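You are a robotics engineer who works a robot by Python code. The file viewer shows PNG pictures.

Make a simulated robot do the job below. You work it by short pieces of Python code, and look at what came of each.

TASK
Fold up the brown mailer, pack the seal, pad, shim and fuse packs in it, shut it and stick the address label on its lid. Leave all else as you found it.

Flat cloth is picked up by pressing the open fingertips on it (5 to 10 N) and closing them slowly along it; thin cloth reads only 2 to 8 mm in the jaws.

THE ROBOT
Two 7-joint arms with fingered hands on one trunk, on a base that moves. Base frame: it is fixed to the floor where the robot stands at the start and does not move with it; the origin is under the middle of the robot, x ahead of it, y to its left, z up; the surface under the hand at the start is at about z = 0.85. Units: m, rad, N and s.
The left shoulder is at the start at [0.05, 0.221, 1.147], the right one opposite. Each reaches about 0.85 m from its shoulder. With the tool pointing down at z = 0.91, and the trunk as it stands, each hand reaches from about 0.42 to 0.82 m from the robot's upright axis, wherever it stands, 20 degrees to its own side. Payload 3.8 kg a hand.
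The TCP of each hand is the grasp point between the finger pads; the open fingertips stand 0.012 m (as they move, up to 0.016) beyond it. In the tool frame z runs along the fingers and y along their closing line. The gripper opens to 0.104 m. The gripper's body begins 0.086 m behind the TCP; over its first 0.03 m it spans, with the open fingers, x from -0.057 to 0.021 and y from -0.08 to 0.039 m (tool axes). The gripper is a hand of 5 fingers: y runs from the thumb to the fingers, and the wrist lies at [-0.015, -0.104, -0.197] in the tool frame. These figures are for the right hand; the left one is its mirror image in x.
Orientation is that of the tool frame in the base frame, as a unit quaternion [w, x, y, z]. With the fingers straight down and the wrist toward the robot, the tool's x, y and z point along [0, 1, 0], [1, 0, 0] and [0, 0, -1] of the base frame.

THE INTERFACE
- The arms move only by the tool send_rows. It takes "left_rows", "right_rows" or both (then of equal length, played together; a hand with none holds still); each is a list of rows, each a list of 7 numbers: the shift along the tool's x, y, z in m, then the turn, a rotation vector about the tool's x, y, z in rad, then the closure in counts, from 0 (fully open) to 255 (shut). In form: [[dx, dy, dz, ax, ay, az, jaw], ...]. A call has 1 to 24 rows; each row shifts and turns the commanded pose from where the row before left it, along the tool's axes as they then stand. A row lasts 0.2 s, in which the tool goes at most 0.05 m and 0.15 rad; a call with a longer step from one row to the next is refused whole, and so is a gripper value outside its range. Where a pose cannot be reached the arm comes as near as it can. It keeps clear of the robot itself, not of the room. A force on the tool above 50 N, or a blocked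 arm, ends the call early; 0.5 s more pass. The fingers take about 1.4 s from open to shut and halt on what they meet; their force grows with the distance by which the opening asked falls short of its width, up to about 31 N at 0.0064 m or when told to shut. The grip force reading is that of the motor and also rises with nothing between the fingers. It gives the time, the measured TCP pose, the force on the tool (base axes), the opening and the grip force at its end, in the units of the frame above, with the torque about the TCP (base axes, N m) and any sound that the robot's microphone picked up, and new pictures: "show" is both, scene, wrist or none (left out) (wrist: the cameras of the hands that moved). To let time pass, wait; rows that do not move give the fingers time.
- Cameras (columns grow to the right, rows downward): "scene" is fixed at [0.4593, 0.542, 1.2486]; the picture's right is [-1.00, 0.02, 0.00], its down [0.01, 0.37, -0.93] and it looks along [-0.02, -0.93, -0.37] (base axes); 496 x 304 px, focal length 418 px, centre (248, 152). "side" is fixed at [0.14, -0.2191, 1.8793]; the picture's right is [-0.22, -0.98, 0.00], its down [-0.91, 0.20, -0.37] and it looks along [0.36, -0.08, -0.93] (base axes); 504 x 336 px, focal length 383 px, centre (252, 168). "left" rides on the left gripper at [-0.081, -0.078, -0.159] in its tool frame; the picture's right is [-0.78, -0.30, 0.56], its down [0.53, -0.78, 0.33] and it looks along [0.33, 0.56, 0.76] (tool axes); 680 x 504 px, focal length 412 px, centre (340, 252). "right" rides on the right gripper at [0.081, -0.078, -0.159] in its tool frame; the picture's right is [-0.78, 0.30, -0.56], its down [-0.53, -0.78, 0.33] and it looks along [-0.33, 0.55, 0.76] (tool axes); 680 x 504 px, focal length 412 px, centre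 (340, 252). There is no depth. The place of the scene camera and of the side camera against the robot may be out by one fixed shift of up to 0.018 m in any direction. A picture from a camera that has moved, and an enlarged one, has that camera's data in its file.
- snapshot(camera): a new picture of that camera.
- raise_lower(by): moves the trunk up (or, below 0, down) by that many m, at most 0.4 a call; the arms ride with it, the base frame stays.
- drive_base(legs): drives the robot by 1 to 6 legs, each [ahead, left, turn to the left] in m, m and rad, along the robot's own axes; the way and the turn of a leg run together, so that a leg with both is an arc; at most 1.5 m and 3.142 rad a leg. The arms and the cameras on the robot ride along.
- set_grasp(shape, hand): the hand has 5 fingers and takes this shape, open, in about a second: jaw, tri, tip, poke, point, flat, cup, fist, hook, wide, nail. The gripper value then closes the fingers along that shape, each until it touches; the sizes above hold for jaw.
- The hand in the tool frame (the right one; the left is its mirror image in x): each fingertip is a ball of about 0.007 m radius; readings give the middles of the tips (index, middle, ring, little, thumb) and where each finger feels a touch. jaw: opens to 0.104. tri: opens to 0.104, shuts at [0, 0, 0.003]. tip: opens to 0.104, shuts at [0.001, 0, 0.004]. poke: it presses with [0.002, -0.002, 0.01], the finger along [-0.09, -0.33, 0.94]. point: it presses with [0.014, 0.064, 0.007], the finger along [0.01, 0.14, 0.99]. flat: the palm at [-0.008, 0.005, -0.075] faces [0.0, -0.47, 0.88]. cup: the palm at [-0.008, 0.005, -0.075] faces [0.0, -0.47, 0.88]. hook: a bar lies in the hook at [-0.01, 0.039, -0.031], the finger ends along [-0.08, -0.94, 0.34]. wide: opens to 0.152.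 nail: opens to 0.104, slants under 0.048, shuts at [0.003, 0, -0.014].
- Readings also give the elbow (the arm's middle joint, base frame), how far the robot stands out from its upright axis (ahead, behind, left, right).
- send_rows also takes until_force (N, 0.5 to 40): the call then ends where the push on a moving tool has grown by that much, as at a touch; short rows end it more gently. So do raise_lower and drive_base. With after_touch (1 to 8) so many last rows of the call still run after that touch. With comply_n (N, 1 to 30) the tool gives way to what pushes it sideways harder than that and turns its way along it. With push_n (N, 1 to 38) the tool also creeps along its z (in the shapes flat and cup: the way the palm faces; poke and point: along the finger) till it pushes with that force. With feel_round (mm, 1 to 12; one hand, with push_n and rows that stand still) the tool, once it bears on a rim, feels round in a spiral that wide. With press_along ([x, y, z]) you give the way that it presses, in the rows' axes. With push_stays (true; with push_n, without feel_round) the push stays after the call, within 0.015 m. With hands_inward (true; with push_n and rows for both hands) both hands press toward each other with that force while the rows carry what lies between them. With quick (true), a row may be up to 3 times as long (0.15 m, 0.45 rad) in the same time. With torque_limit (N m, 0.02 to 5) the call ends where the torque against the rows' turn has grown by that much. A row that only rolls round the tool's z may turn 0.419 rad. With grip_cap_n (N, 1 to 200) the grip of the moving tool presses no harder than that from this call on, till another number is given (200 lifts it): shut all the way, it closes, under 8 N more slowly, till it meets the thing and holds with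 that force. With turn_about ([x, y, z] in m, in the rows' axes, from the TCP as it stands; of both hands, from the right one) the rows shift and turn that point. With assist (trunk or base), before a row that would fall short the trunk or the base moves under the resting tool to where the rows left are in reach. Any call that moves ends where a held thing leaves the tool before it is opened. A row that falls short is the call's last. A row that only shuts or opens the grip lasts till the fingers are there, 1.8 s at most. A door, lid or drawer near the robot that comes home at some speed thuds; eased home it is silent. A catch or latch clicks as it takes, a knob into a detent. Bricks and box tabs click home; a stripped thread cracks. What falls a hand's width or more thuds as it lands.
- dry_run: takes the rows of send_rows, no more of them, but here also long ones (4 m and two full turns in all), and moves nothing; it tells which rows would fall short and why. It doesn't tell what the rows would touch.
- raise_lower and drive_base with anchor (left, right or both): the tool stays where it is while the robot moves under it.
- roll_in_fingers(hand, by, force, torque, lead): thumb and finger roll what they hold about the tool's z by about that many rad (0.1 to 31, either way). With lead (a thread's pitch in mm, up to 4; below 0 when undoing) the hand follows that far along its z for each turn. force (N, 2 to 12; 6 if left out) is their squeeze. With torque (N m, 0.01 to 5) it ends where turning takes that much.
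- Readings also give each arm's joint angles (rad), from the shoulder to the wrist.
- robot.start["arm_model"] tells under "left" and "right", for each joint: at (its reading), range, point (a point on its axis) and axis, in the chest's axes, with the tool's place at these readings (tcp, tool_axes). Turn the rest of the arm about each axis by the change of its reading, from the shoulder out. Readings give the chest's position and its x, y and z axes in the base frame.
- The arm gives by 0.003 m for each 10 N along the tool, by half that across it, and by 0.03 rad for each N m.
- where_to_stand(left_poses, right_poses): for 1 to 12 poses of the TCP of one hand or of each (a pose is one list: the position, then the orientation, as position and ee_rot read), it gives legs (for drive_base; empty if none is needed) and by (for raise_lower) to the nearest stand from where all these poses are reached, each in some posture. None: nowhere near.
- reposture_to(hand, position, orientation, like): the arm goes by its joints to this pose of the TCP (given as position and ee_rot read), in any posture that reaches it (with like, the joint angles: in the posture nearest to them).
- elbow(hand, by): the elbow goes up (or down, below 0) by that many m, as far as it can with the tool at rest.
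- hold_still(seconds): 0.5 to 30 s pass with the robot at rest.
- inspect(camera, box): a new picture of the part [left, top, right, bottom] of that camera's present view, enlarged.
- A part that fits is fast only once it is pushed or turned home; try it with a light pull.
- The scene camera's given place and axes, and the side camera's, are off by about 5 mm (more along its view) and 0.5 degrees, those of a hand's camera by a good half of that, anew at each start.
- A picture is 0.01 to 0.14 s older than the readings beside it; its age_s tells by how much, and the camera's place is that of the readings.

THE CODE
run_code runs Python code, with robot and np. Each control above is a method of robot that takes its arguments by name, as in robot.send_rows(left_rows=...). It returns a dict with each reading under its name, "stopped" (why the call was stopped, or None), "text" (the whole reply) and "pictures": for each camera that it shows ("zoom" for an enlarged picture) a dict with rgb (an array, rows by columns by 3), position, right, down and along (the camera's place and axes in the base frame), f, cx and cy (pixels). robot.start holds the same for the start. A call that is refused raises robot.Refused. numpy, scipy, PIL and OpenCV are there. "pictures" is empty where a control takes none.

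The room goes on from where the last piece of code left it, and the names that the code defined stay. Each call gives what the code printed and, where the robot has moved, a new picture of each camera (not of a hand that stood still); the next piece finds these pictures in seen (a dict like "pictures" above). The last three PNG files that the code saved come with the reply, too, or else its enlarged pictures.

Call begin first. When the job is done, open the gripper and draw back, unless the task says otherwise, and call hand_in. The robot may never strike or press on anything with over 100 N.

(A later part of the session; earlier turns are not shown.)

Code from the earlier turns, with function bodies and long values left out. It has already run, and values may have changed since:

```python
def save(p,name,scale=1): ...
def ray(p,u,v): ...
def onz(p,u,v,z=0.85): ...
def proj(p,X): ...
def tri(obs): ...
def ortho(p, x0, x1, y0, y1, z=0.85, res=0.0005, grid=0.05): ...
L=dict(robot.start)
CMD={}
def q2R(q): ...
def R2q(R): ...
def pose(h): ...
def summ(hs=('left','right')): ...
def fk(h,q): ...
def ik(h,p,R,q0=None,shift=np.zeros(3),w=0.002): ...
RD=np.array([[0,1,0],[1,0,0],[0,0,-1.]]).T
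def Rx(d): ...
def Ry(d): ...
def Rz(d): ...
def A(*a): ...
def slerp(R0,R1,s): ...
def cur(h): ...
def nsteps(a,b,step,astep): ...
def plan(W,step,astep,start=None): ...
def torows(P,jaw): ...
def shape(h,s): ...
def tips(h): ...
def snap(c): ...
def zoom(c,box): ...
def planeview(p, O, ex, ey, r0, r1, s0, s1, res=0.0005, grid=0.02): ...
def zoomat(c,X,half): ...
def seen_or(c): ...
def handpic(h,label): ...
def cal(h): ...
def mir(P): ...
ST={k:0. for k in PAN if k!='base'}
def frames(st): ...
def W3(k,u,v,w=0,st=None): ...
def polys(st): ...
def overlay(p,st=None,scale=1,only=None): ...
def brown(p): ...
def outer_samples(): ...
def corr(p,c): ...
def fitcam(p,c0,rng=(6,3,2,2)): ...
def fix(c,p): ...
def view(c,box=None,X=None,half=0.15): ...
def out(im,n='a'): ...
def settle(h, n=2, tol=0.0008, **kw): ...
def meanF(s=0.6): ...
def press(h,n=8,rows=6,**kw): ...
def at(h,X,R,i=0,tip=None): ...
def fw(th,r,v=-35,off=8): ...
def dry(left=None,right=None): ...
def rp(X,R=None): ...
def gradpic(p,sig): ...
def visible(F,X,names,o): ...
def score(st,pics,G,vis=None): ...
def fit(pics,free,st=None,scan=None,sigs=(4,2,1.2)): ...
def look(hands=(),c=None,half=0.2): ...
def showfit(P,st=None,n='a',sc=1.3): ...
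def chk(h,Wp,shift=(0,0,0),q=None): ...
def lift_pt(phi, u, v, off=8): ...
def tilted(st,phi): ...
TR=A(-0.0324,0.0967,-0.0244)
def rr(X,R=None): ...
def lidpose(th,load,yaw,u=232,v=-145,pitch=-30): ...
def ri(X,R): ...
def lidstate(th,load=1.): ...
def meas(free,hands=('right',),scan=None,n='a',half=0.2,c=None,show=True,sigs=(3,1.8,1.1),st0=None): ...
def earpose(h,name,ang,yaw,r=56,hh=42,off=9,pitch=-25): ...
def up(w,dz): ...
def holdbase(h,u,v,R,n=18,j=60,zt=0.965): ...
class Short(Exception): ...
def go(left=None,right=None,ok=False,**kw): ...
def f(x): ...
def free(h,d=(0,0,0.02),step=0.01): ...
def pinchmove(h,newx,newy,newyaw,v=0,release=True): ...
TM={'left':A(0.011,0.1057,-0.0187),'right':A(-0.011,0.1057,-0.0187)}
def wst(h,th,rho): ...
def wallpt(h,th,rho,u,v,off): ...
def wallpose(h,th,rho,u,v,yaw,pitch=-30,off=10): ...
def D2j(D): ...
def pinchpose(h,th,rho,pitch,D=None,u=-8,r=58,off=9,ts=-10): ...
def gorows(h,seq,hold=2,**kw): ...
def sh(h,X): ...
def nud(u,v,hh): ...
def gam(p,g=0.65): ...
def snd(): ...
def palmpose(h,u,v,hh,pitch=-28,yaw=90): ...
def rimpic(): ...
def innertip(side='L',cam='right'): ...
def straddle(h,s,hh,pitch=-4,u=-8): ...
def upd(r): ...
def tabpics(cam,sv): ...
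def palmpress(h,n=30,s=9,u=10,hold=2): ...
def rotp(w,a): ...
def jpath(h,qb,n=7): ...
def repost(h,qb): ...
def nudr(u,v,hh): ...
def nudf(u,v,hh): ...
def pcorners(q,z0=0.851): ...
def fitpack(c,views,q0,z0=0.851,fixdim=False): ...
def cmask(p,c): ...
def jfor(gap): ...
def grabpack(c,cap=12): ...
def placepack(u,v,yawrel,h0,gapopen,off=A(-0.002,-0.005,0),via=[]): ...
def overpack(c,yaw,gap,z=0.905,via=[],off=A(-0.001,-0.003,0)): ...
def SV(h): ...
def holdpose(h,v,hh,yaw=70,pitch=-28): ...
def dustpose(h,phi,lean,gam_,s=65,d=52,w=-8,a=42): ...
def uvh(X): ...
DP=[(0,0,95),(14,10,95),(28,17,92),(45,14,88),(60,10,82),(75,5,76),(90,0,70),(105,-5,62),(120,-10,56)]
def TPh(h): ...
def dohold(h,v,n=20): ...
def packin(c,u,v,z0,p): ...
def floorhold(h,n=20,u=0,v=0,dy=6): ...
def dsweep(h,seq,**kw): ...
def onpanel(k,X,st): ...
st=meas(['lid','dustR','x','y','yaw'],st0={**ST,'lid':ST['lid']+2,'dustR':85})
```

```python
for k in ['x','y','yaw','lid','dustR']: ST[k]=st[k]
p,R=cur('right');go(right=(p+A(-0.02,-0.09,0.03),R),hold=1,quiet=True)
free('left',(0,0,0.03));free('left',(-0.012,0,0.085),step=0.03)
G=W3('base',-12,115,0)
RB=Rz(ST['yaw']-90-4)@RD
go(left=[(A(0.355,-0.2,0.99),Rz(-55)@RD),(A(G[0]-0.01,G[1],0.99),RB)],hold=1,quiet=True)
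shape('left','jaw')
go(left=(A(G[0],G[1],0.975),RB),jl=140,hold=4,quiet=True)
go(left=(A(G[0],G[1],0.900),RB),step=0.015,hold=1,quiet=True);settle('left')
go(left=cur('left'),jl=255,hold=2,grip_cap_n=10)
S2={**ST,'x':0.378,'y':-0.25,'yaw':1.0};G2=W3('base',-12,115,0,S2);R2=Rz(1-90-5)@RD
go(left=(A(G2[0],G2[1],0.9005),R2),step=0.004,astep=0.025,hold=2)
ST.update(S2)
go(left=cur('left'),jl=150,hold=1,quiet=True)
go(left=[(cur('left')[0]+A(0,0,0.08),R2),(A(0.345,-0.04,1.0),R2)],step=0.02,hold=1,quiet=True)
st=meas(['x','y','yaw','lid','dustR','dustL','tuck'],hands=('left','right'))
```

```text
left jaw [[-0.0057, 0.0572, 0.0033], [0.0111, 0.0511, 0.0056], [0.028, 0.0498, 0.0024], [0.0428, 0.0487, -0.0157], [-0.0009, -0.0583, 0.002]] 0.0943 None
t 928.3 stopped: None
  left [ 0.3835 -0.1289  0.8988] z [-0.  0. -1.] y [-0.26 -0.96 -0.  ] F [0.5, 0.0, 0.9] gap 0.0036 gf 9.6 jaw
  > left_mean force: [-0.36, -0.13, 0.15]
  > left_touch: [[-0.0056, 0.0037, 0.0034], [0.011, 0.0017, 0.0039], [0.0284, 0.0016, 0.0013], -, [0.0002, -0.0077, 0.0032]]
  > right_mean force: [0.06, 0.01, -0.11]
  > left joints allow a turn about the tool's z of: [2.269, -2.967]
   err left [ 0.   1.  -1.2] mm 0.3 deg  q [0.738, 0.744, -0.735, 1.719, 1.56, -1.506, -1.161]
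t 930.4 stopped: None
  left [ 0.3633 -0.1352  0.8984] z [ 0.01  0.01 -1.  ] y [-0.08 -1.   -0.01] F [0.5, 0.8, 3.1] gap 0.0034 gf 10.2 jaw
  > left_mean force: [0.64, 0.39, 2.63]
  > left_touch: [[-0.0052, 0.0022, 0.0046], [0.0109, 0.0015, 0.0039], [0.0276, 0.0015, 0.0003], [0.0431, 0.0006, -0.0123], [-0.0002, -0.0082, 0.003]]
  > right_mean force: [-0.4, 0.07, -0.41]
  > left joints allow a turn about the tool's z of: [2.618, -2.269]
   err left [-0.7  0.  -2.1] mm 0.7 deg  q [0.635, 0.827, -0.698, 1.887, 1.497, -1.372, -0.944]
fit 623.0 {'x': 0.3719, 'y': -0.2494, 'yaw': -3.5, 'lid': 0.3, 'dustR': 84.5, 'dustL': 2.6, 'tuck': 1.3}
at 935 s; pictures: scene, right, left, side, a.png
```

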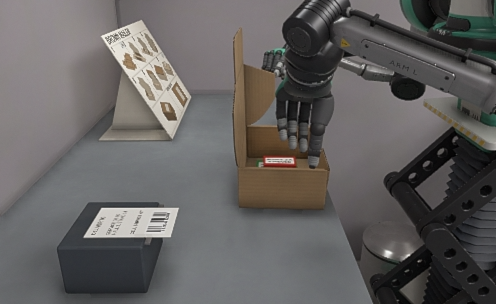

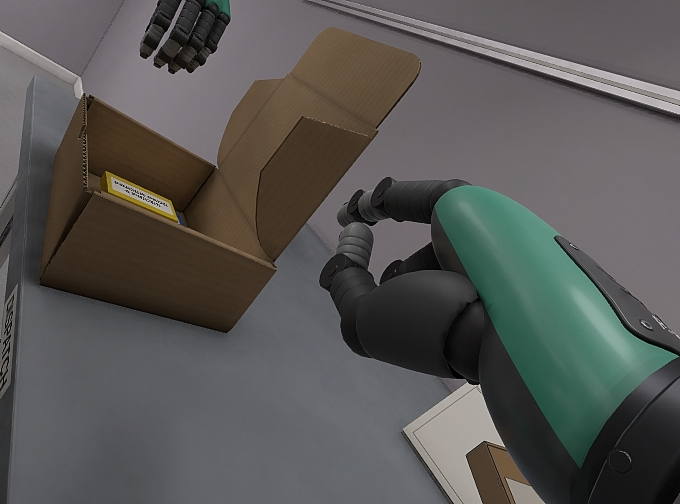

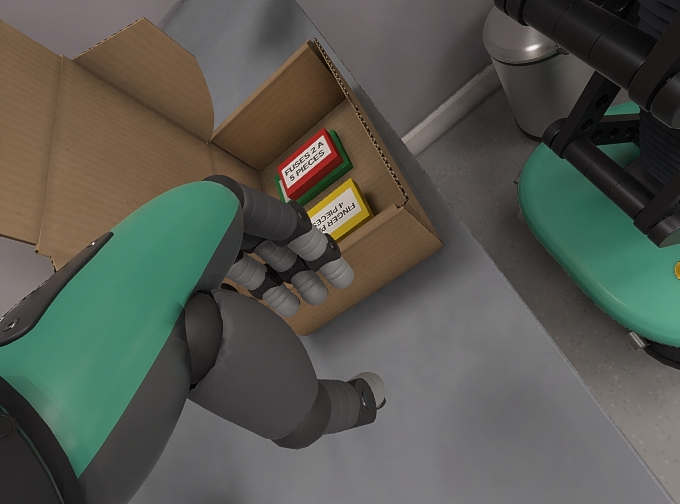

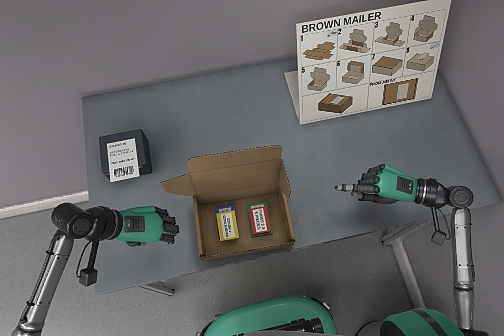

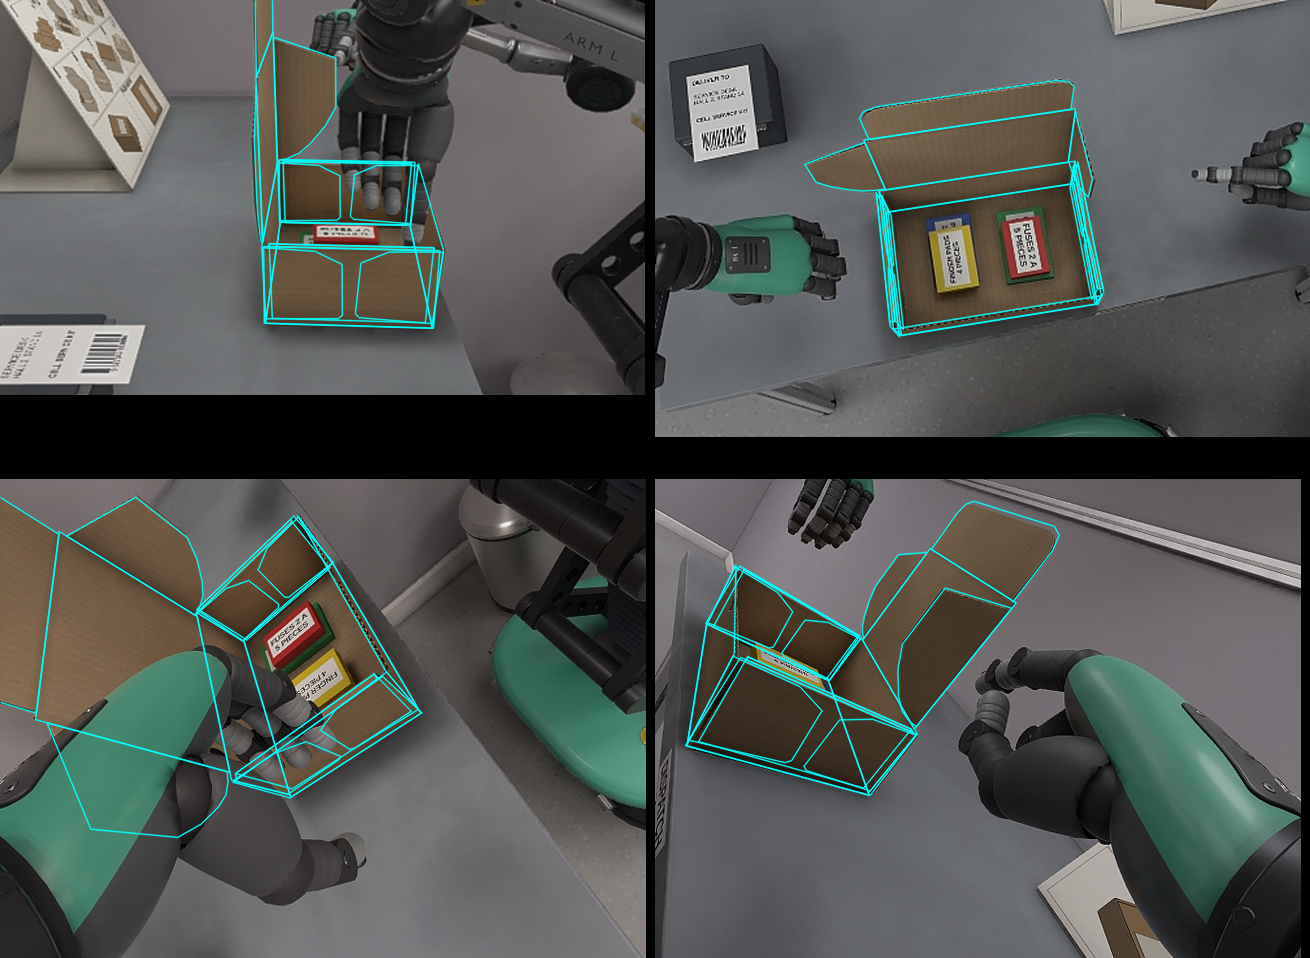

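```python
for k in ['x','y','yaw','lid','dustR','dustL','tuck']: ST[k]=st[k]
go(left=(A(0.35,0.03,1.01),Rz(-80)@RD),right=(A(0.35,-0.52,1.03),Rz(65)@RD),hold=1,quiet=True)
shape('right','tip');shape('left','point')
go(right=[(A(0.345,-0.47,1.085),Rz(65)@RD),(A(0.345,-0.29,1.085),Rz(60)@RD),(A(0.35,-0.26,1.0),Rz(45)@RD),(A(0.362,-0.252,0.965),Rz(15)@RD)],jr=205,hold=1)
floorhold('right')
chk('left',[dustpose('left',0,0,85,d=120,w=-22),dustpose('left',0,0,90,d=50,w=-16),dustpose('left',0,0,92,d=50)])
```

```text
right tip [[0.0001, 0.0585, 0.0022], [-0.009, -0.0042, -0.0464], [-0.0238, -0.0078, -0.056], [-0.0356, -0.0087, -0.0635], [0.0014, -0.0557, 0.0034]] 0.0998 None
left point [[-0.0139, 0.0672, -0.0021], [0.0096, -0.0076, -0.0518], [0.0249, -0.0101, -0.0552], [0.0372, -0.0103, -0.062], [-0.0188, 0.0331, -0.027]] 0.0001 None
t 944.0 stopped: None
  right [ 0.3645 -0.2477  0.962 ] z [ 0.  0. -1.] y [0.97 0.25 0.  ] F [0.0, -0.1, 0.0] gap 0.0184 gf 0.0 tip
  > right joints allow a turn about the tool's z of: [1.745, -4.014]
   err right [ 2.5  4.3 -3. ] mm 0.4 deg  q [0.787, 0.408, -1.007, 2.178, 0.365, -1.721, 0.935]
t 951.6 stopped: None
  right [ 0.3745 -0.2466  0.8647] z [ 0.01  0.01 -1.  ] y [1.   0.03 0.01] F [3.2, -0.1, 21.7] gap 0.0184 gf 0.0 tip
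  > left_mean force: [-0.1, -0.1, 0.04]
  > right_mean force: [-0.51, -0.84, 17.32]
  > right_still pressing with: 20
  > right_touch: [[0.0026, 0.0184, 0.0125], -, -, -, [0.0045, -0.0175, 0.0116]]
  > right joints allow a turn about the tool's z of: [0.698, -4.189]
[[ 18.8   4.7   9.2]
 [ -1.3  -6.8  59.7]
 [ -2.2 -22.9  68. ]
 [ -3.2 -34.5  74.6]
 [-11.8   1.3  11.3]]
   left [ 1.04  0.56 -0.39  0.46  1.97 -1.85 -1.77] e 0.000 0.001 elb [0.21 0.1  1.1 ] wr [0.51 0.23 1.03]
   left [ 0.92  0.52 -0.4   0.74  2.   -1.76 -1.65] e 0.000 0.000 elb [0.2  0.09 1.07] wr [0.52 0.16 1.03]
   left [ 0.93  0.52 -0.4   0.73  2.   -1.79 -1.66] e 0.000 0.000 elb [0.2  0.09 1.07] wr [0.52 0.16 1.03]
at 952 s; pictures: scene, right, left, side
```

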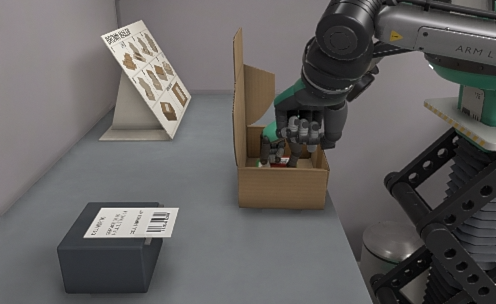

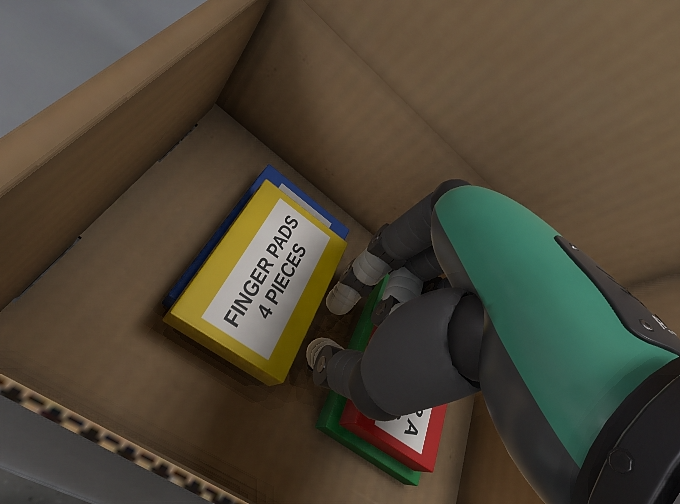

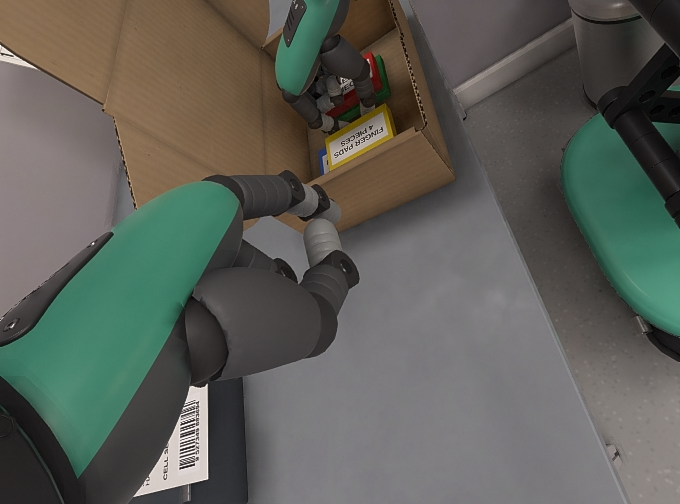

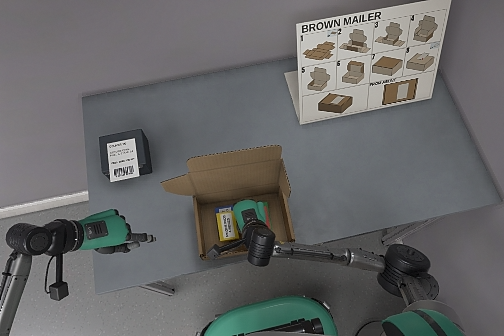

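```python
go(left=[dustpose('left',0,0,80,d=115,w=60),dustpose('left',0,0,83,d=100,w=-20),dustpose('left',0,0,90,d=50,w=-16,s=68)],step=0.025,hold=1);settle('left')
print(uvh(tips('left')))
DPL=[(0,0,91),(14,10,92),(28,17,91),(45,14,88),(60,10,82),(75,5,76),(90,0,70),(105,-4,62),(122,-7,56)]
dsweep('left',DPL[:5])
st=meas(['lid','dustL','x','y','yaw'],hands=('left',),st0={**ST,'lid':ST['lid']+10,'dustL':60})
print(onpanel('dustL',tips('left')[0],st))
```

```text
t 955.9 stopped: None
  left [ 0.4975 -0.0523  0.9543] z [-0.04 -0.67 -0.74] y [-0.05 -0.74  0.67] F [-0.6, -0.3, -0.3] gap 0.0962 gf 0.2 point
  > right_still pressing with: 20
  > right_touch: [-, -, -, -, [0.0041, -0.0221, 0.0119]]
  > left joints allow a turn about the tool's z of: [0.175, -4.363]
   err left [ 1.6 -1.  -0.7] mm 0.3 deg  q [0.948, 0.545, -0.492, 0.724, 2.08, -1.737, -1.674]
[[ 97.7 160.7 145.2]
 [122.  250.3 140.5]
 [137.4 255.3 142.2]
 [148.7 257.6 145.8]
 [ 93.9 202.  143.7]]
t 961.2 stopped: None
  left [ 0.4207 -0.0607  0.9488] z [ 0.04 -0.67 -0.74] y [ 0.06 -0.74  0.67] F [2.1, 0.6, -1.1] gap 0.0 gf 0.1 point
  > left_mean force: [2.24, 1.55, -0.71]
  > left_touch: [[-0.0193, 0.0685, 0.0049], -, -, -, -]
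  > right_mean force: [-3.21, 0.57, 19.86]
  > right_still pressing with: 20
  > right_touch: [[0.0033, 0.0199, 0.0121], -, -, -, [0.0027, -0.0205, 0.0131]]
  > left joints allow a turn about the tool's z of: [1.745, -1.222]
   err left [-0.9  2.7 -0.3] mm 0.6 deg  q [0.454, 0.826, -0.354, 1.419, 2.251, -1.386, -1.508]
[[ 30.1 143.7 139.1]]
fit 380.6 {'lid': 11.8, 'dustL': 60.5, 'x': 0.3715, 'y': -0.251, 'yaw': -3.5}
[[223.  159.2 -14. ]]
at 961 s; pictures: scene, right, left, side, a.png
```

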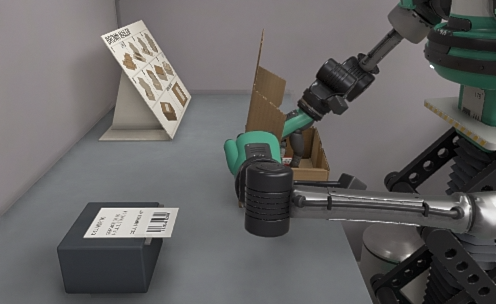

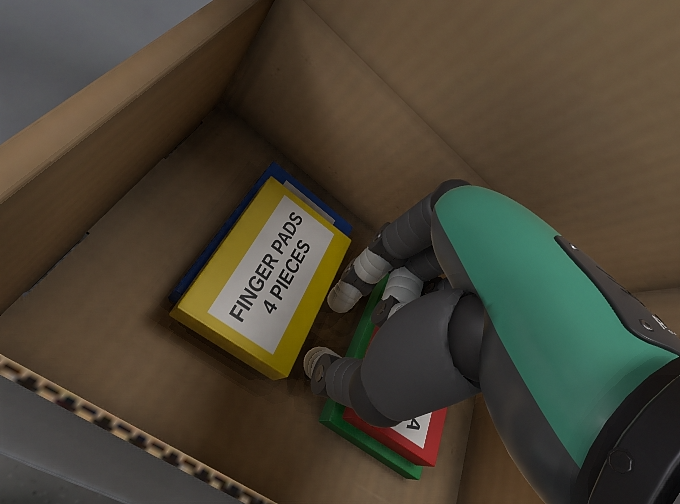

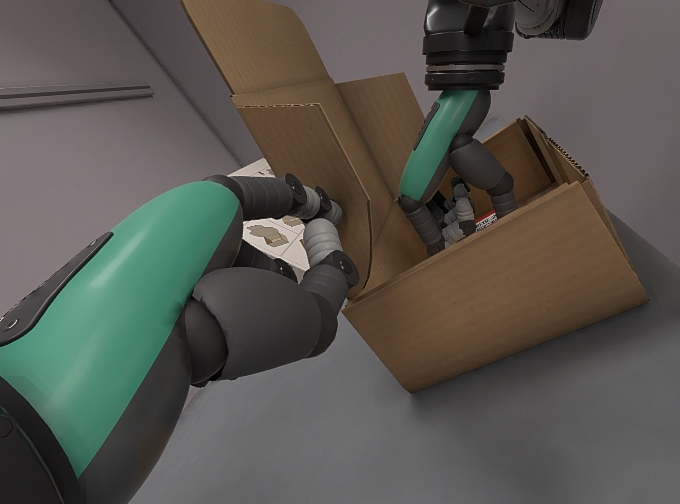

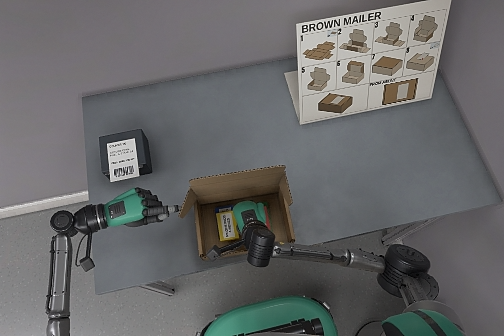

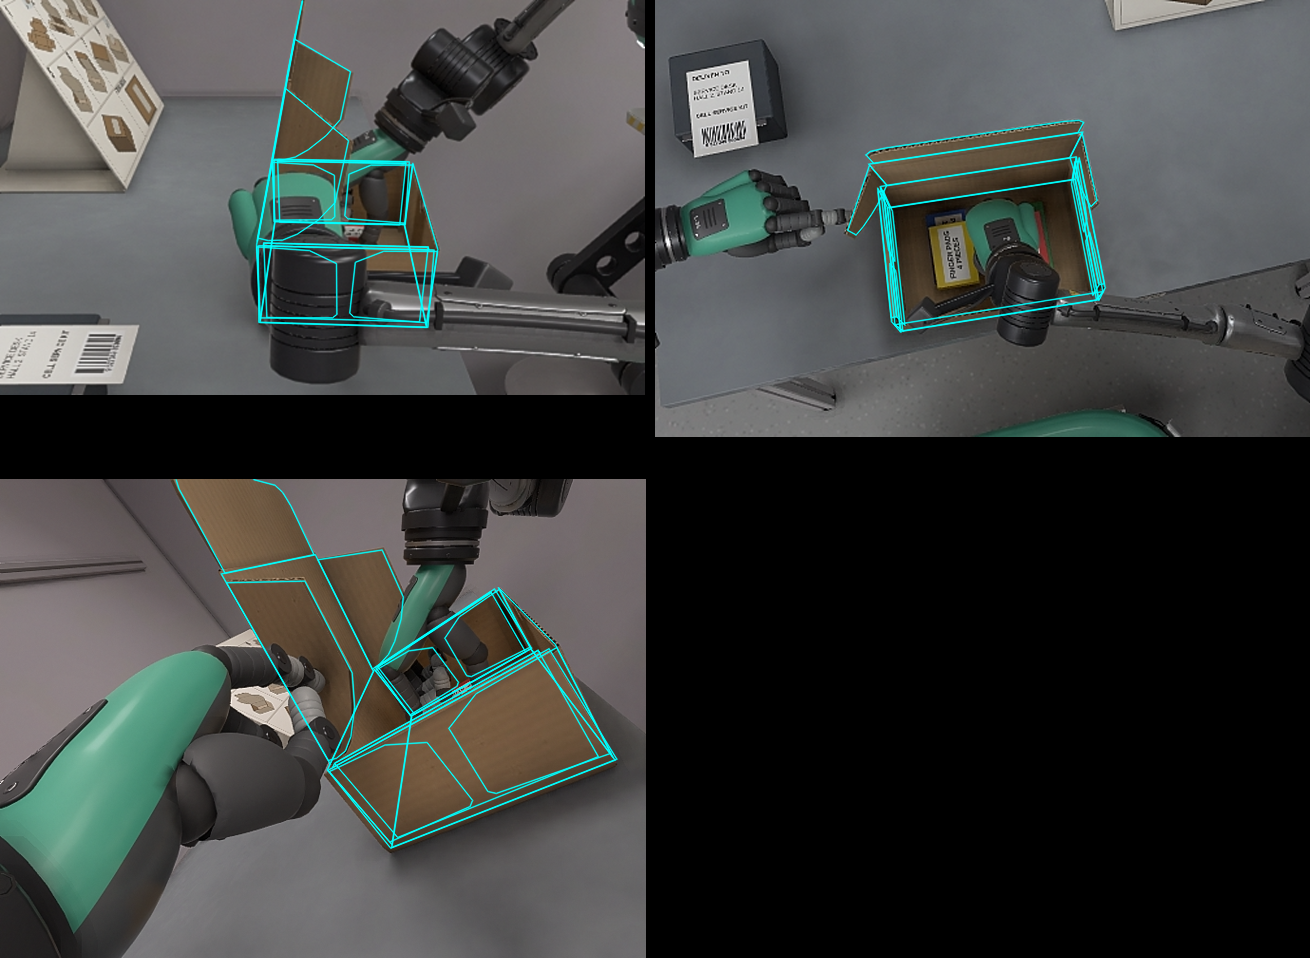

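```python
ST['y']=-0.2505
dsweep('left',DPL[5:8]+[(118,-6,56)])
st=meas(['lid','dustL','x','y','yaw'],hands=('left',),st0={**ST,'lid':ST['lid']-5,'dustL':120})
print(onpanel('dustL',tips('left')[0],st))
```

```text
t 964.5 stopped: None
  left [ 0.4041 -0.1099  0.9606] z [ 0.34 -0.59 -0.74] y [ 0.37 -0.64  0.68] F [-1.0, 2.4, -0.6] gap 0.0 gf 0.1 point
  > left_mean force: [-0.56, 2.27, -0.63]
  > left_touch: [[-0.0097, 0.0694, 0.005], -, -, -, -]
  > right_mean force: [-3.24, -0.1, 20.07]
  > right_still pressing with: 20
  > right_touch: [[0.0035, 0.0193, 0.0122], -, -, -, [0.0024, -0.0208, 0.012]]
  > left joints allow a turn about the tool's z of: [2.618, -0.524]
   err left [-2.7  3.7 -0.7] mm 0.8 deg  q [-0.009, 0.976, -0.183, 1.984, 2.159, -0.635, -1.285]
[[ 37.5  96.5 151.1]]
fit 314.7 {'lid': -1.0, 'dustL': 122.4, 'x': 0.373, 'y': -0.2488, 'yaw': -3.6}
[[225.4 154.5 -13.9]]
at 964 s; pictures: scene, left, side, a.png
```

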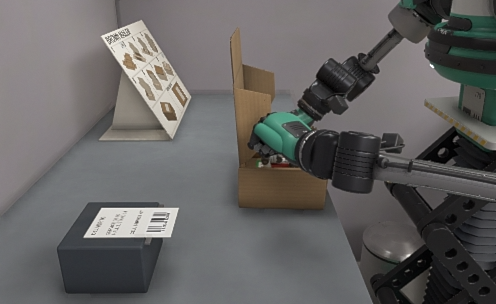

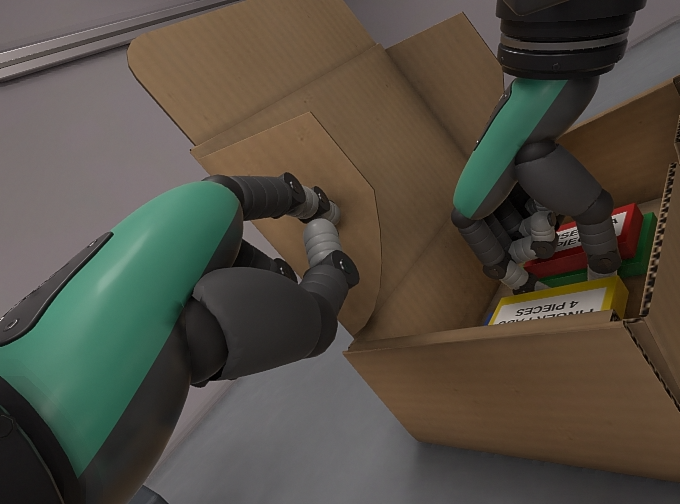

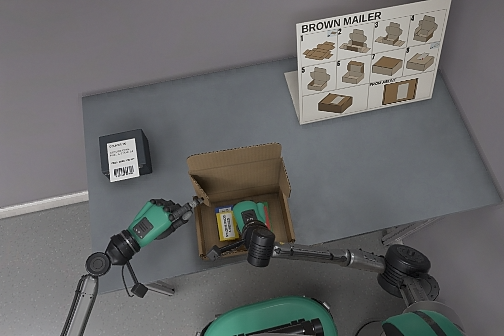

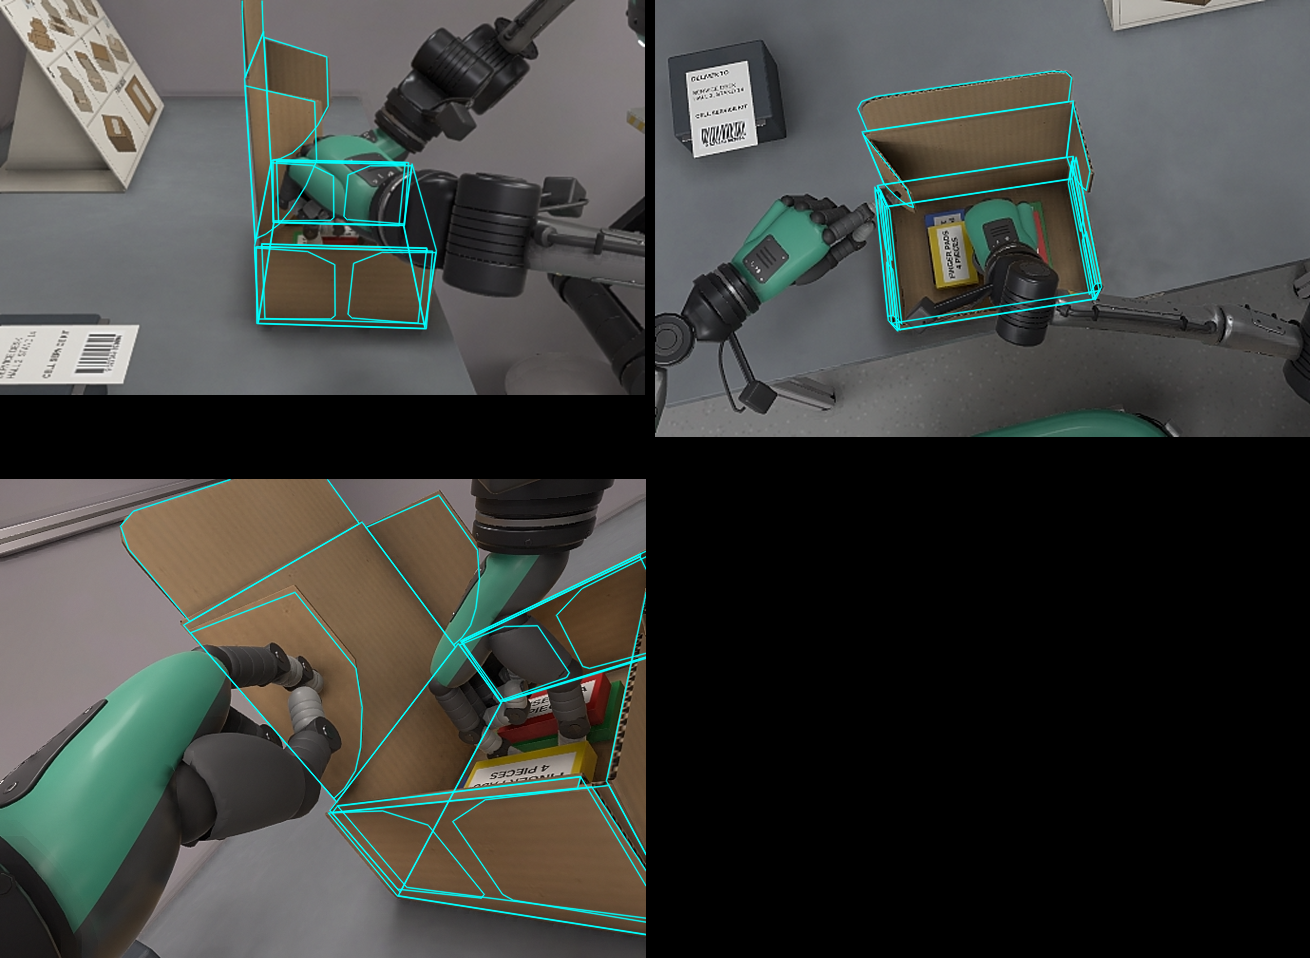

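```python
dsweep('left',[(105,-2,62),(90,2,68),(72,4,72),(55,4,75)])
p,R=cur('left');go(left=(p+A(-0.02,0.05,0.02),R),hold=1,quiet=True)
st=meas(['lid','dustL','dustR','x','y','yaw','tuck'],hands=('left',),st0={**ST,'lid':ST['lid']+2,'dustL':84})
```

```text
t 967.3 stopped: None
  left [ 0.4243 -0.0597  0.9549] z [ 0.13 -0.66 -0.74] y [ 0.15 -0.72  0.67] F [0.0, 0.1, -0.4] gap 0.0 gf 0.1 point
  > left_mean force: [-0.11, 0.08, 0.39]
  > right_mean force: [-2.28, -0.08, 20.0]
  > right_still pressing with: 20
  > right_touch: [[0.0033, 0.0186, 0.0108], -, -, -, [0.0045, -0.0217, 0.0119]]
  > left joints allow a turn about the tool's z of: [1.92, -1.047]
   err left [-1.1  1.2  0.9] mm 0.6 deg  q [0.353, 0.86, -0.284, 1.52, 2.255, -1.25, -1.47]
[[ 39.  145.7 145.3]]
fit 371.3 {'lid': 3.1, 'dustL': 82.7, 'dustR': 83.5, 'x': 0.3728, 'y': -0.2497, 'yaw': -3.3, 'tuck': -0.9}
at 968 s; pictures: scene, left, side, a.png
```

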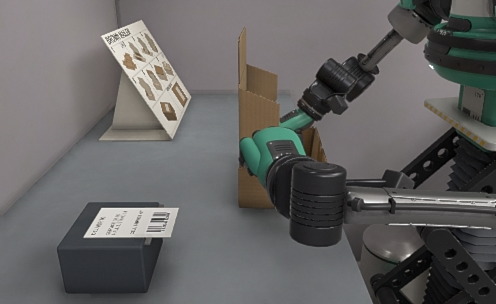

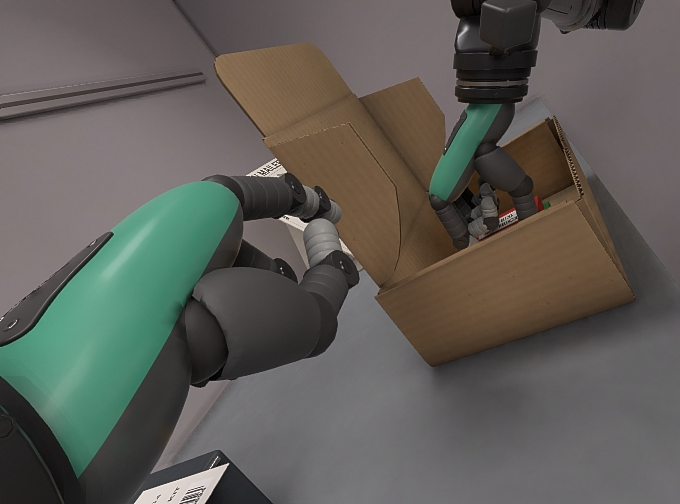

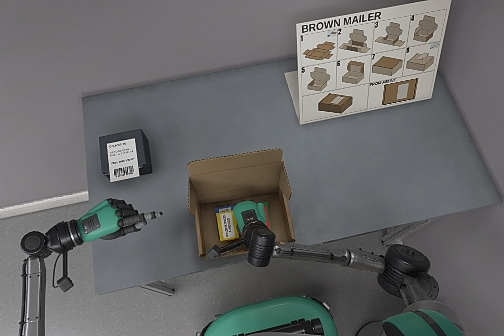

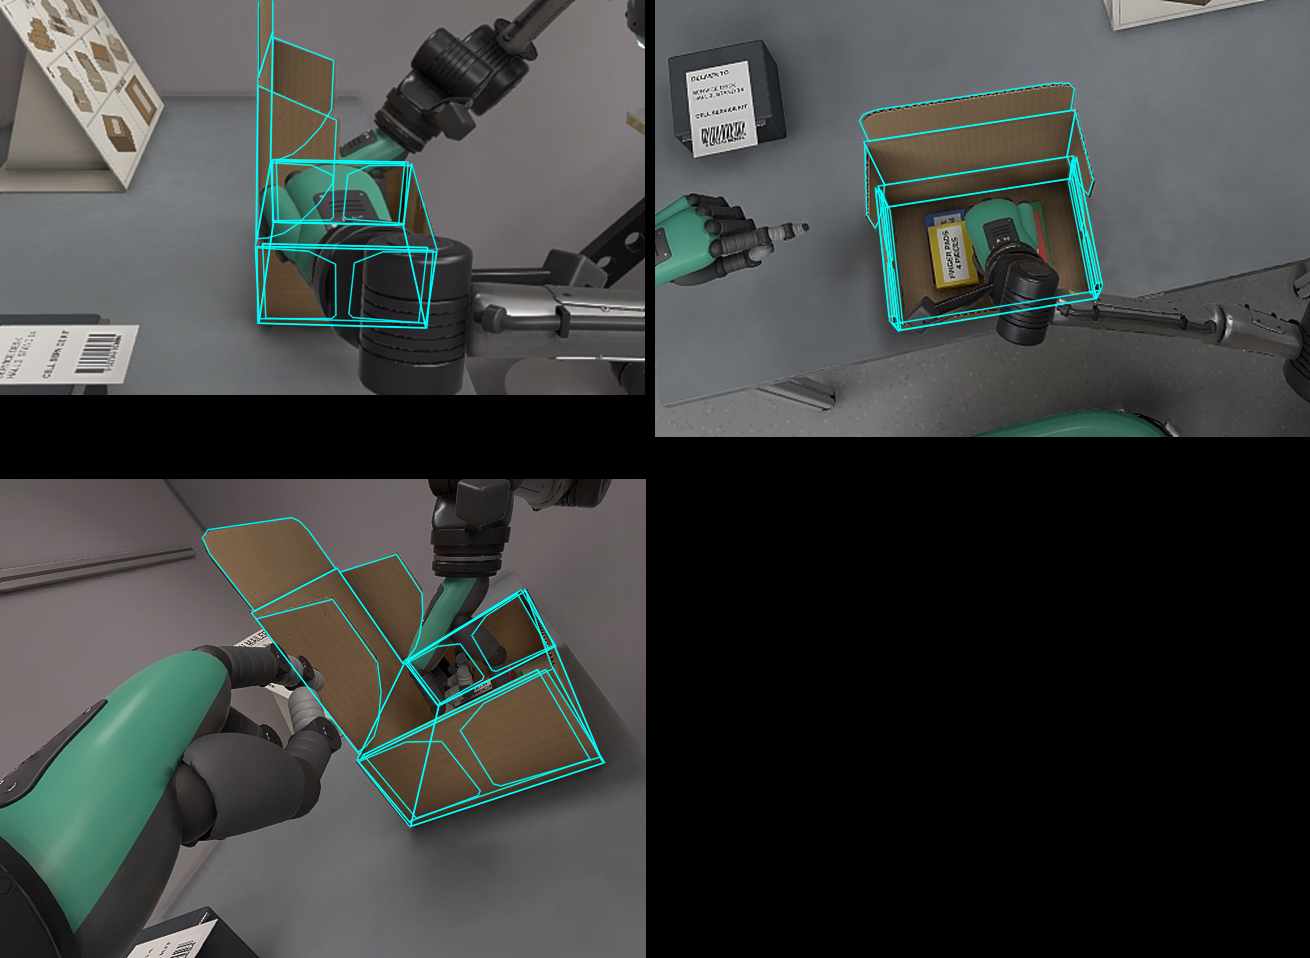

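```python
for k in ['x','y','yaw','lid','dustR','dustL','tuck']: ST[k]=st[k]
free('right',(0,0,0.03));free('right',(-0.012,0,0.075),step=0.03)
go(right=[(A(0.35,-0.26,1.0),Rz(40)@RD),(A(0.335,-0.28,1.09),Rz(60)@RD),(A(0.335,-0.47,1.09),Rz(70)@RD),(A(0.38,-0.53,1.08),Rz(80)@RD@Rx(-15))],hold=1)
r=upd(robot.drive_base(legs=[[-0.055,0,0]]));CMD.clear();print(L['robot x, y, heading'])
shape('right','flat');shape('left','flat')
print(TM,TR)
def tuckpose(lid,phi,r=52,v=-15,w=-8,a=25):
    st={**ST,'lid':lid,'tuck':phi};psi=lid+ST['back']-90+phi
    return at('right',W3('tuck',303+r,v,w,st),Rz(ST['yaw'])@Ry(90-psi)@Rz(90)@RD@Rx(-a),tip=A(-0.0104,0.1017,-0.0144))
def proppose(lid,w=8,s=95,v=0,yaw=35,a=46):
    st={**ST,'lid':lid}
    return at('left',W3('lid',154+s,v,w,st),Rz(ST['yaw']-yaw)@RD@Rx(-a),tip=A(0.0325,0.0915,-0.017))
TS=[(3,0),(11,2),(20,4),(20,20),(20,40),(20,60),(20,80),(20,100)]
chk('right',[tuckpose(3,0,v=-160,w=-20)]+[tuckpose(*x) for x in TS])
chk('left',[proppose(20,w=130,v=60),proppose(20)])
p,R=proppose(20);print(onpanel('lid',p+np.array(L['left_fingertips'])@R.T,{**ST,'lid':20}))
p,R=tuckpose(20,60);print(onpanel('tuck',p+np.array(L['right_fingertips'])@R.T,{**ST,'lid':20,'tuck':60}))
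summ()
```

```text
t 976.2 stopped: None
  right [ 0.3778 -0.5285  1.0805] z [ 0.05  0.25 -0.97] y [0.17 0.95 0.26] F [0.5, -0.6, 0.7] gap 0.0205 gf 0.0 tip
  > right joints allow a turn about the tool's z of: [3.665, -2.269]
   err right [-2.2  1.5  0.5] mm 0.5 deg  q [0.476, 0.888, 0.082, 1.848, 1.827, -1.691, -0.855]
[-0.0959, -0.2622, 0.002]
right flat [[0.0102, 0.0946, -0.0212], [-0.011, 0.0994, -0.0129], [-0.032, 0.0916, -0.0183], [-0.0565, 0.0685, -0.0286], [0.0472, 0.0529, -0.0459]] 0.096 None
left flat [[-0.0123, 0.093, -0.0198], [0.0109, 0.0987, -0.0124], [0.0329, 0.088, -0.0144], [0.0563, 0.0658, -0.0258], [-0.0416, 0.056, -0.0467]] 0.0958 None
{'left': array([ 0.011 ,  0.1057, -0.0187]), 'right': array([-0.011 ,  0.1057, -0.0187])} [-0.0324  0.0967 -0.0244]
   right [ 1.36  0.68 -1.23  0.68  2.83 -1.98 -0.1 ] e 0.014 0.041 elb [ 0.18 -0.65  1.16] wr [ 0.5  -0.68  1.13]
   right [ 1.35  0.52 -1.25  0.84  2.82 -1.71 -0.06] e 0.000 0.000 elb [ 0.2  -0.6   1.15] wr [ 0.52 -0.54  1.13]
   right [ 1.31  0.66 -1.23  1.11  2.76 -1.58 -0.17] e 0.000 0.000 elb [ 0.18 -0.64  1.15] wr [ 0.49 -0.54  1.14]
   right [ 1.27  0.79 -1.21  1.35  2.69 -1.46 -0.29] e 0.000 0.000 elb [ 0.15 -0.67  1.15] wr [ 0.45 -0.53  1.15]
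   right [ 1.25  0.86 -1.18  1.49  2.57 -1.36 -0.47] e 0.000 0.000 elb [ 0.14 -0.69  1.15] wr [ 0.43 -0.53  1.16]
   right [ 1.21  0.95 -1.15  1.66  2.43 -1.21 -0.69] e 0.000 0.000 elb [ 0.12 -0.71  1.15] wr [ 0.4  -0.53  1.17]
   right [ 1.15  1.04 -1.13  1.82  2.29 -1.03 -0.92] e 0.000 0.000 elb [ 0.1  -0.72  1.15] wr [ 0.36 -0.53  1.17]
   right [ 1.07  1.11 -1.11  1.94  2.17 -0.82 -1.17] e 0.000 0.000 elb [ 0.07 -0.73  1.15] wr [ 0.33 -0.53  1.15]
   right [ 0.97  1.15 -1.09  2.01  2.08 -0.61 -1.45] e 0.000 0.000 elb [ 0.06 -0.74  1.14] wr [ 0.31 -0.53  1.13]
   left [-0.56  0.88 -0.32  2.35  1.53  0.11 -1.08] e 0.000 0.001 elb [-0.15  0.18  1.05] wr [ 0.08 -0.03  0.96]
   left [ 0.41  0.91 -1.    2.17  2.54  0.39 -1.75] e 0.000 0.000 elb [0.02 0.17 1.04] wr [ 0.2 -0.1  1. ]
[[260.1 -36.1  32.3]
 [252.6 -22.5  12.7]
 [245.    0.6   9.6]
 [239.1  33.4  17.7]
 [269.1 -34.3  85.8]]
[[377.3 -24.6 -15.6]
 [354.5 -13.4 -14. ]
 [333.5 -23.6 -10.2]
 [310.4 -48.8 -15.9]
 [407.5 -69.9 -18.3]]
t 979.5 stopped: None
  left [ 0.3519 -0.0096  0.9707] z [ 0.13 -0.66 -0.74] y [ 0.15 -0.73  0.67] F [-0.8, -0.3, -0.6] gap 0.0958 gf 0.2 flat
  right [ 0.3247 -0.529   1.0795] z [ 0.05  0.25 -0.97] y [0.17 0.95 0.26] F [0.8, 0.0, 0.4] gap 0.0001 gf 0.1 flat
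at 980 s; pictures: scene, right, left, side
```

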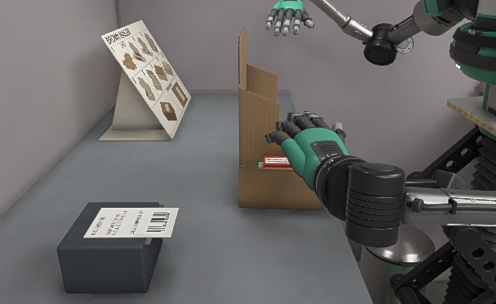

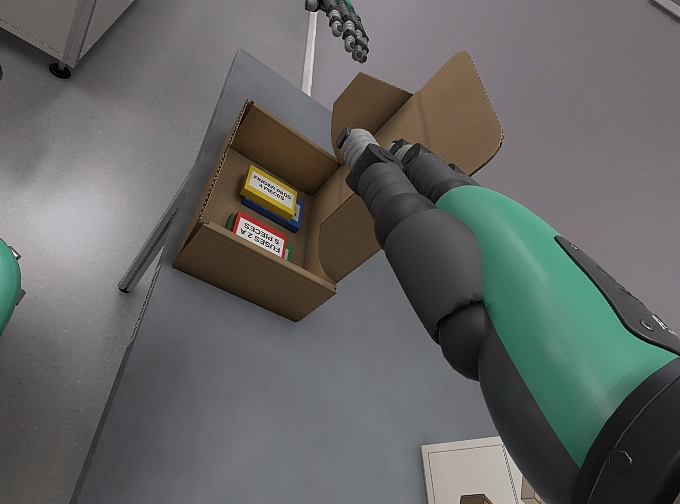

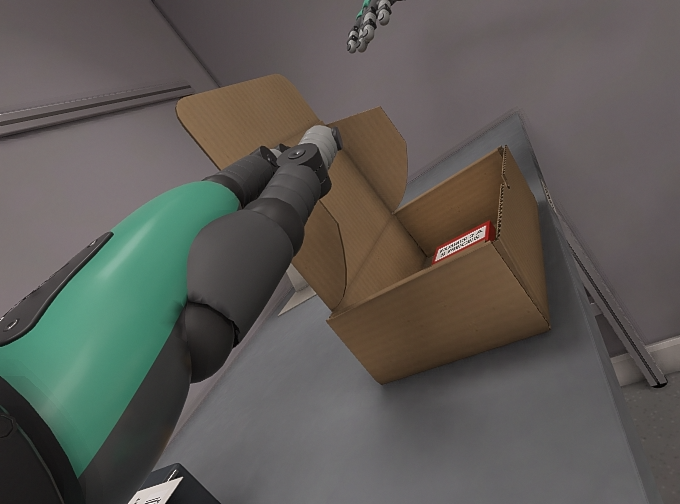

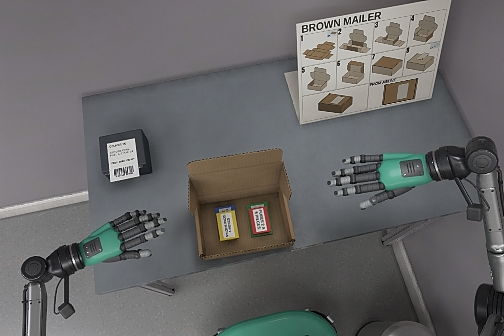

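```python
FT={h:np.array(L[h+'_fingertips']) for h in('left','right')};print(FT)
def tuckpose(lid,phi,r=44,v=-15,w=-8.5,a=25,lead=10):
    st={**ST,'lid':lid,'tuck':phi};psi=lid+ST['back']-90+phi
    p,R=at('right',W3('tuck',303+r,v,0,st),Rz(ST['yaw'])@Ry(90-psi-lead)@Rz(90)@RD@Rx(-a),tip=FT['right'][1])
    q=onpanel('tuck',p+FT['right']@R.T,st);m=q[:,0]<376
    return (p+frames(st)['tuck'][0][:,2]*(w-q[m,2].max())/1000,R)
def proppose(lid,w=8,s=95,v=10,yaw=35,a=41):
    st={**ST,'lid':lid}
    return at('left',W3('lid',154+s,v,w,st),Rz(ST['yaw']-yaw)@RD@Rx(-a),tip=FT['left'][2])
p,R=proppose(20);print(onpanel('lid',p+FT['left']@R.T,{**ST,'lid':20}))
p,R=tuckpose(20,60);print(onpanel('tuck',p+FT['right']@R.T,{**ST,'lid':20,'tuck':60}))
def lp(u,v,h,yaw,a=41): return at('left',W3('base',u,v,h),Rz(ST['yaw']-yaw)@RD@Rx(-a),tip=FT['left'][2])
WL=[lp(-25,150,170,70),lp(-25,75,168,50),lp(5,38,166,38),proppose(20)]
WR=[tuckpose(3,0,v=-175,w=15,lead=35),tuckpose(3,0,v=-135,w=-18),tuckpose(3,0,v=-60,w=-16),tuckpose(3,0,w=-14)]
dry(left=WL);dry(right=WR)
chk('right',WR)
```

```text
{'left': array([[-0.0123,  0.093 , -0.0198],
       [ 0.0109,  0.0987, -0.0124],
       [ 0.0329,  0.088 , -0.0144],
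       [ 0.0563,  0.0658, -0.0258],
       [-0.0416,  0.056 , -0.0467]]), 'right': array([[ 0.0119,  0.0962, -0.0253],
       [-0.0109,  0.1057, -0.0191],
       [-0.0319,  0.0948, -0.02  ],
       [-0.055 ,  0.0744, -0.0358],
       [ 0.0421,  0.0563, -0.0469]])}
[[263.9 -27.2  30.2]
 [255.8 -13.4  11. ]
 [249.   10.    8. ]
 [245.3  43.1  16. ]
 [276.9 -25.   82.9]]
[[369.7 -26.2  -8.5]
 [347.  -15.  -10.9]
 [325.7 -25.3 -10.8]
 [303.9 -50.4 -20.4]
 [399.9 -71.5  -5.9]]
every row is in reach
every row is in reach
   right [ 1.16  0.72 -0.71  0.89  2.28 -1.98 -0.53] e 0.000 0.000 elb [ 0.15 -0.66  1.13] wr [ 0.48 -0.7   1.16]
   right [ 1.43  0.62 -1.37  0.62  2.83 -1.98 -0.32] e 0.002 0.006 elb [ 0.19 -0.63  1.17] wr [ 0.51 -0.66  1.13]
   right [ 1.41  0.57 -1.36  0.77  2.83 -1.79 -0.27] e 0.000 0.000 elb [ 0.19 -0.62  1.16] wr [ 0.52 -0.58  1.13]
   right [ 1.4   0.53 -1.36  0.83  2.83 -1.69 -0.25] e 0.000 0.000 elb [ 0.2  -0.61  1.16] wr [ 0.52 -0.54  1.13]
at 980 s; pictures: scene, side
```

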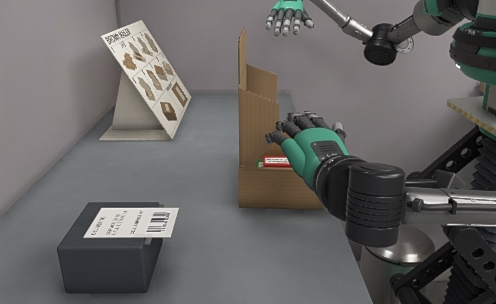

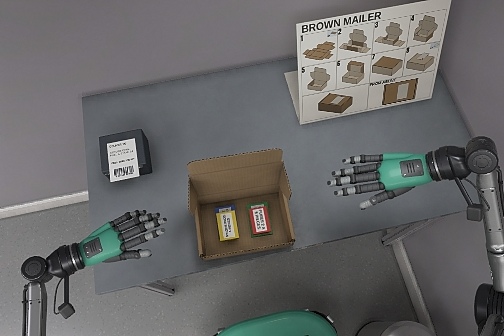

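```python
WR=[tuckpose(3,0,v=-175,w=15,lead=40,a=29),tuckpose(3,0,v=-135,w=-18,lead=15,a=29),tuckpose(3,0,v=-60,w=-16,a=29),tuckpose(3,0,w=-14,a=29)]
go(left=WL,step=0.02,astep=0.08,hold=1);settle('left')
go(right=WR,step=0.02,astep=0.08,hold=1);settle('right')
print(uvh(tips('left')));print(onpanel('tuck',tips('right'),ST))
```

```text
t 984.1 stopped: None
  left [ 0.3485 -0.235   0.9504] z [ 0.51 -0.41 -0.76] y [ 0.59 -0.47  0.65] F [-0.7, 0.2, 0.4] gap 0.0001 gf 0.1 flat
  > left joints allow a turn about the tool's z of: [5.236, -2.269]
   err left [-1.9 -2.3  1.7] mm 0.2 deg  q [0.735, 1.045, -1.278, 2.25, 2.709, 0.504, -1.709]
t 991.4 stopped: None
  right [ 0.3906 -0.3504  1.1213] z [-0.83  0.53 -0.17] y [0.52 0.85 0.09] F [0.1, -0.2, 0.1] gap 0.0001 gf 0.0 flat
  > right joints allow a turn about the tool's z of: [1.571, -0.698]
   err right [-0.6 -1.2  0.8] mm 0.3 deg  q [1.052, 0.417, -0.569, 0.99, 2.234, -1.742, 0.016]
[[ 16.5 -27.7 177.7]
 [ 38.9 -14.  181.2]
 [ 42.5   7.9 178.7]
 [ 36.5  41.  172.9]
 [-35.4 -24.3 168.7]]
[[369.8 -25.8 -13.5]
 [347.2 -14.5 -17.1]
 [325.7 -24.6 -16.7]
 [303.9 -50.1 -25. ]
 [397.4 -69.7  -8.3]]
at 992 s; pictures: scene, right, left, side
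```

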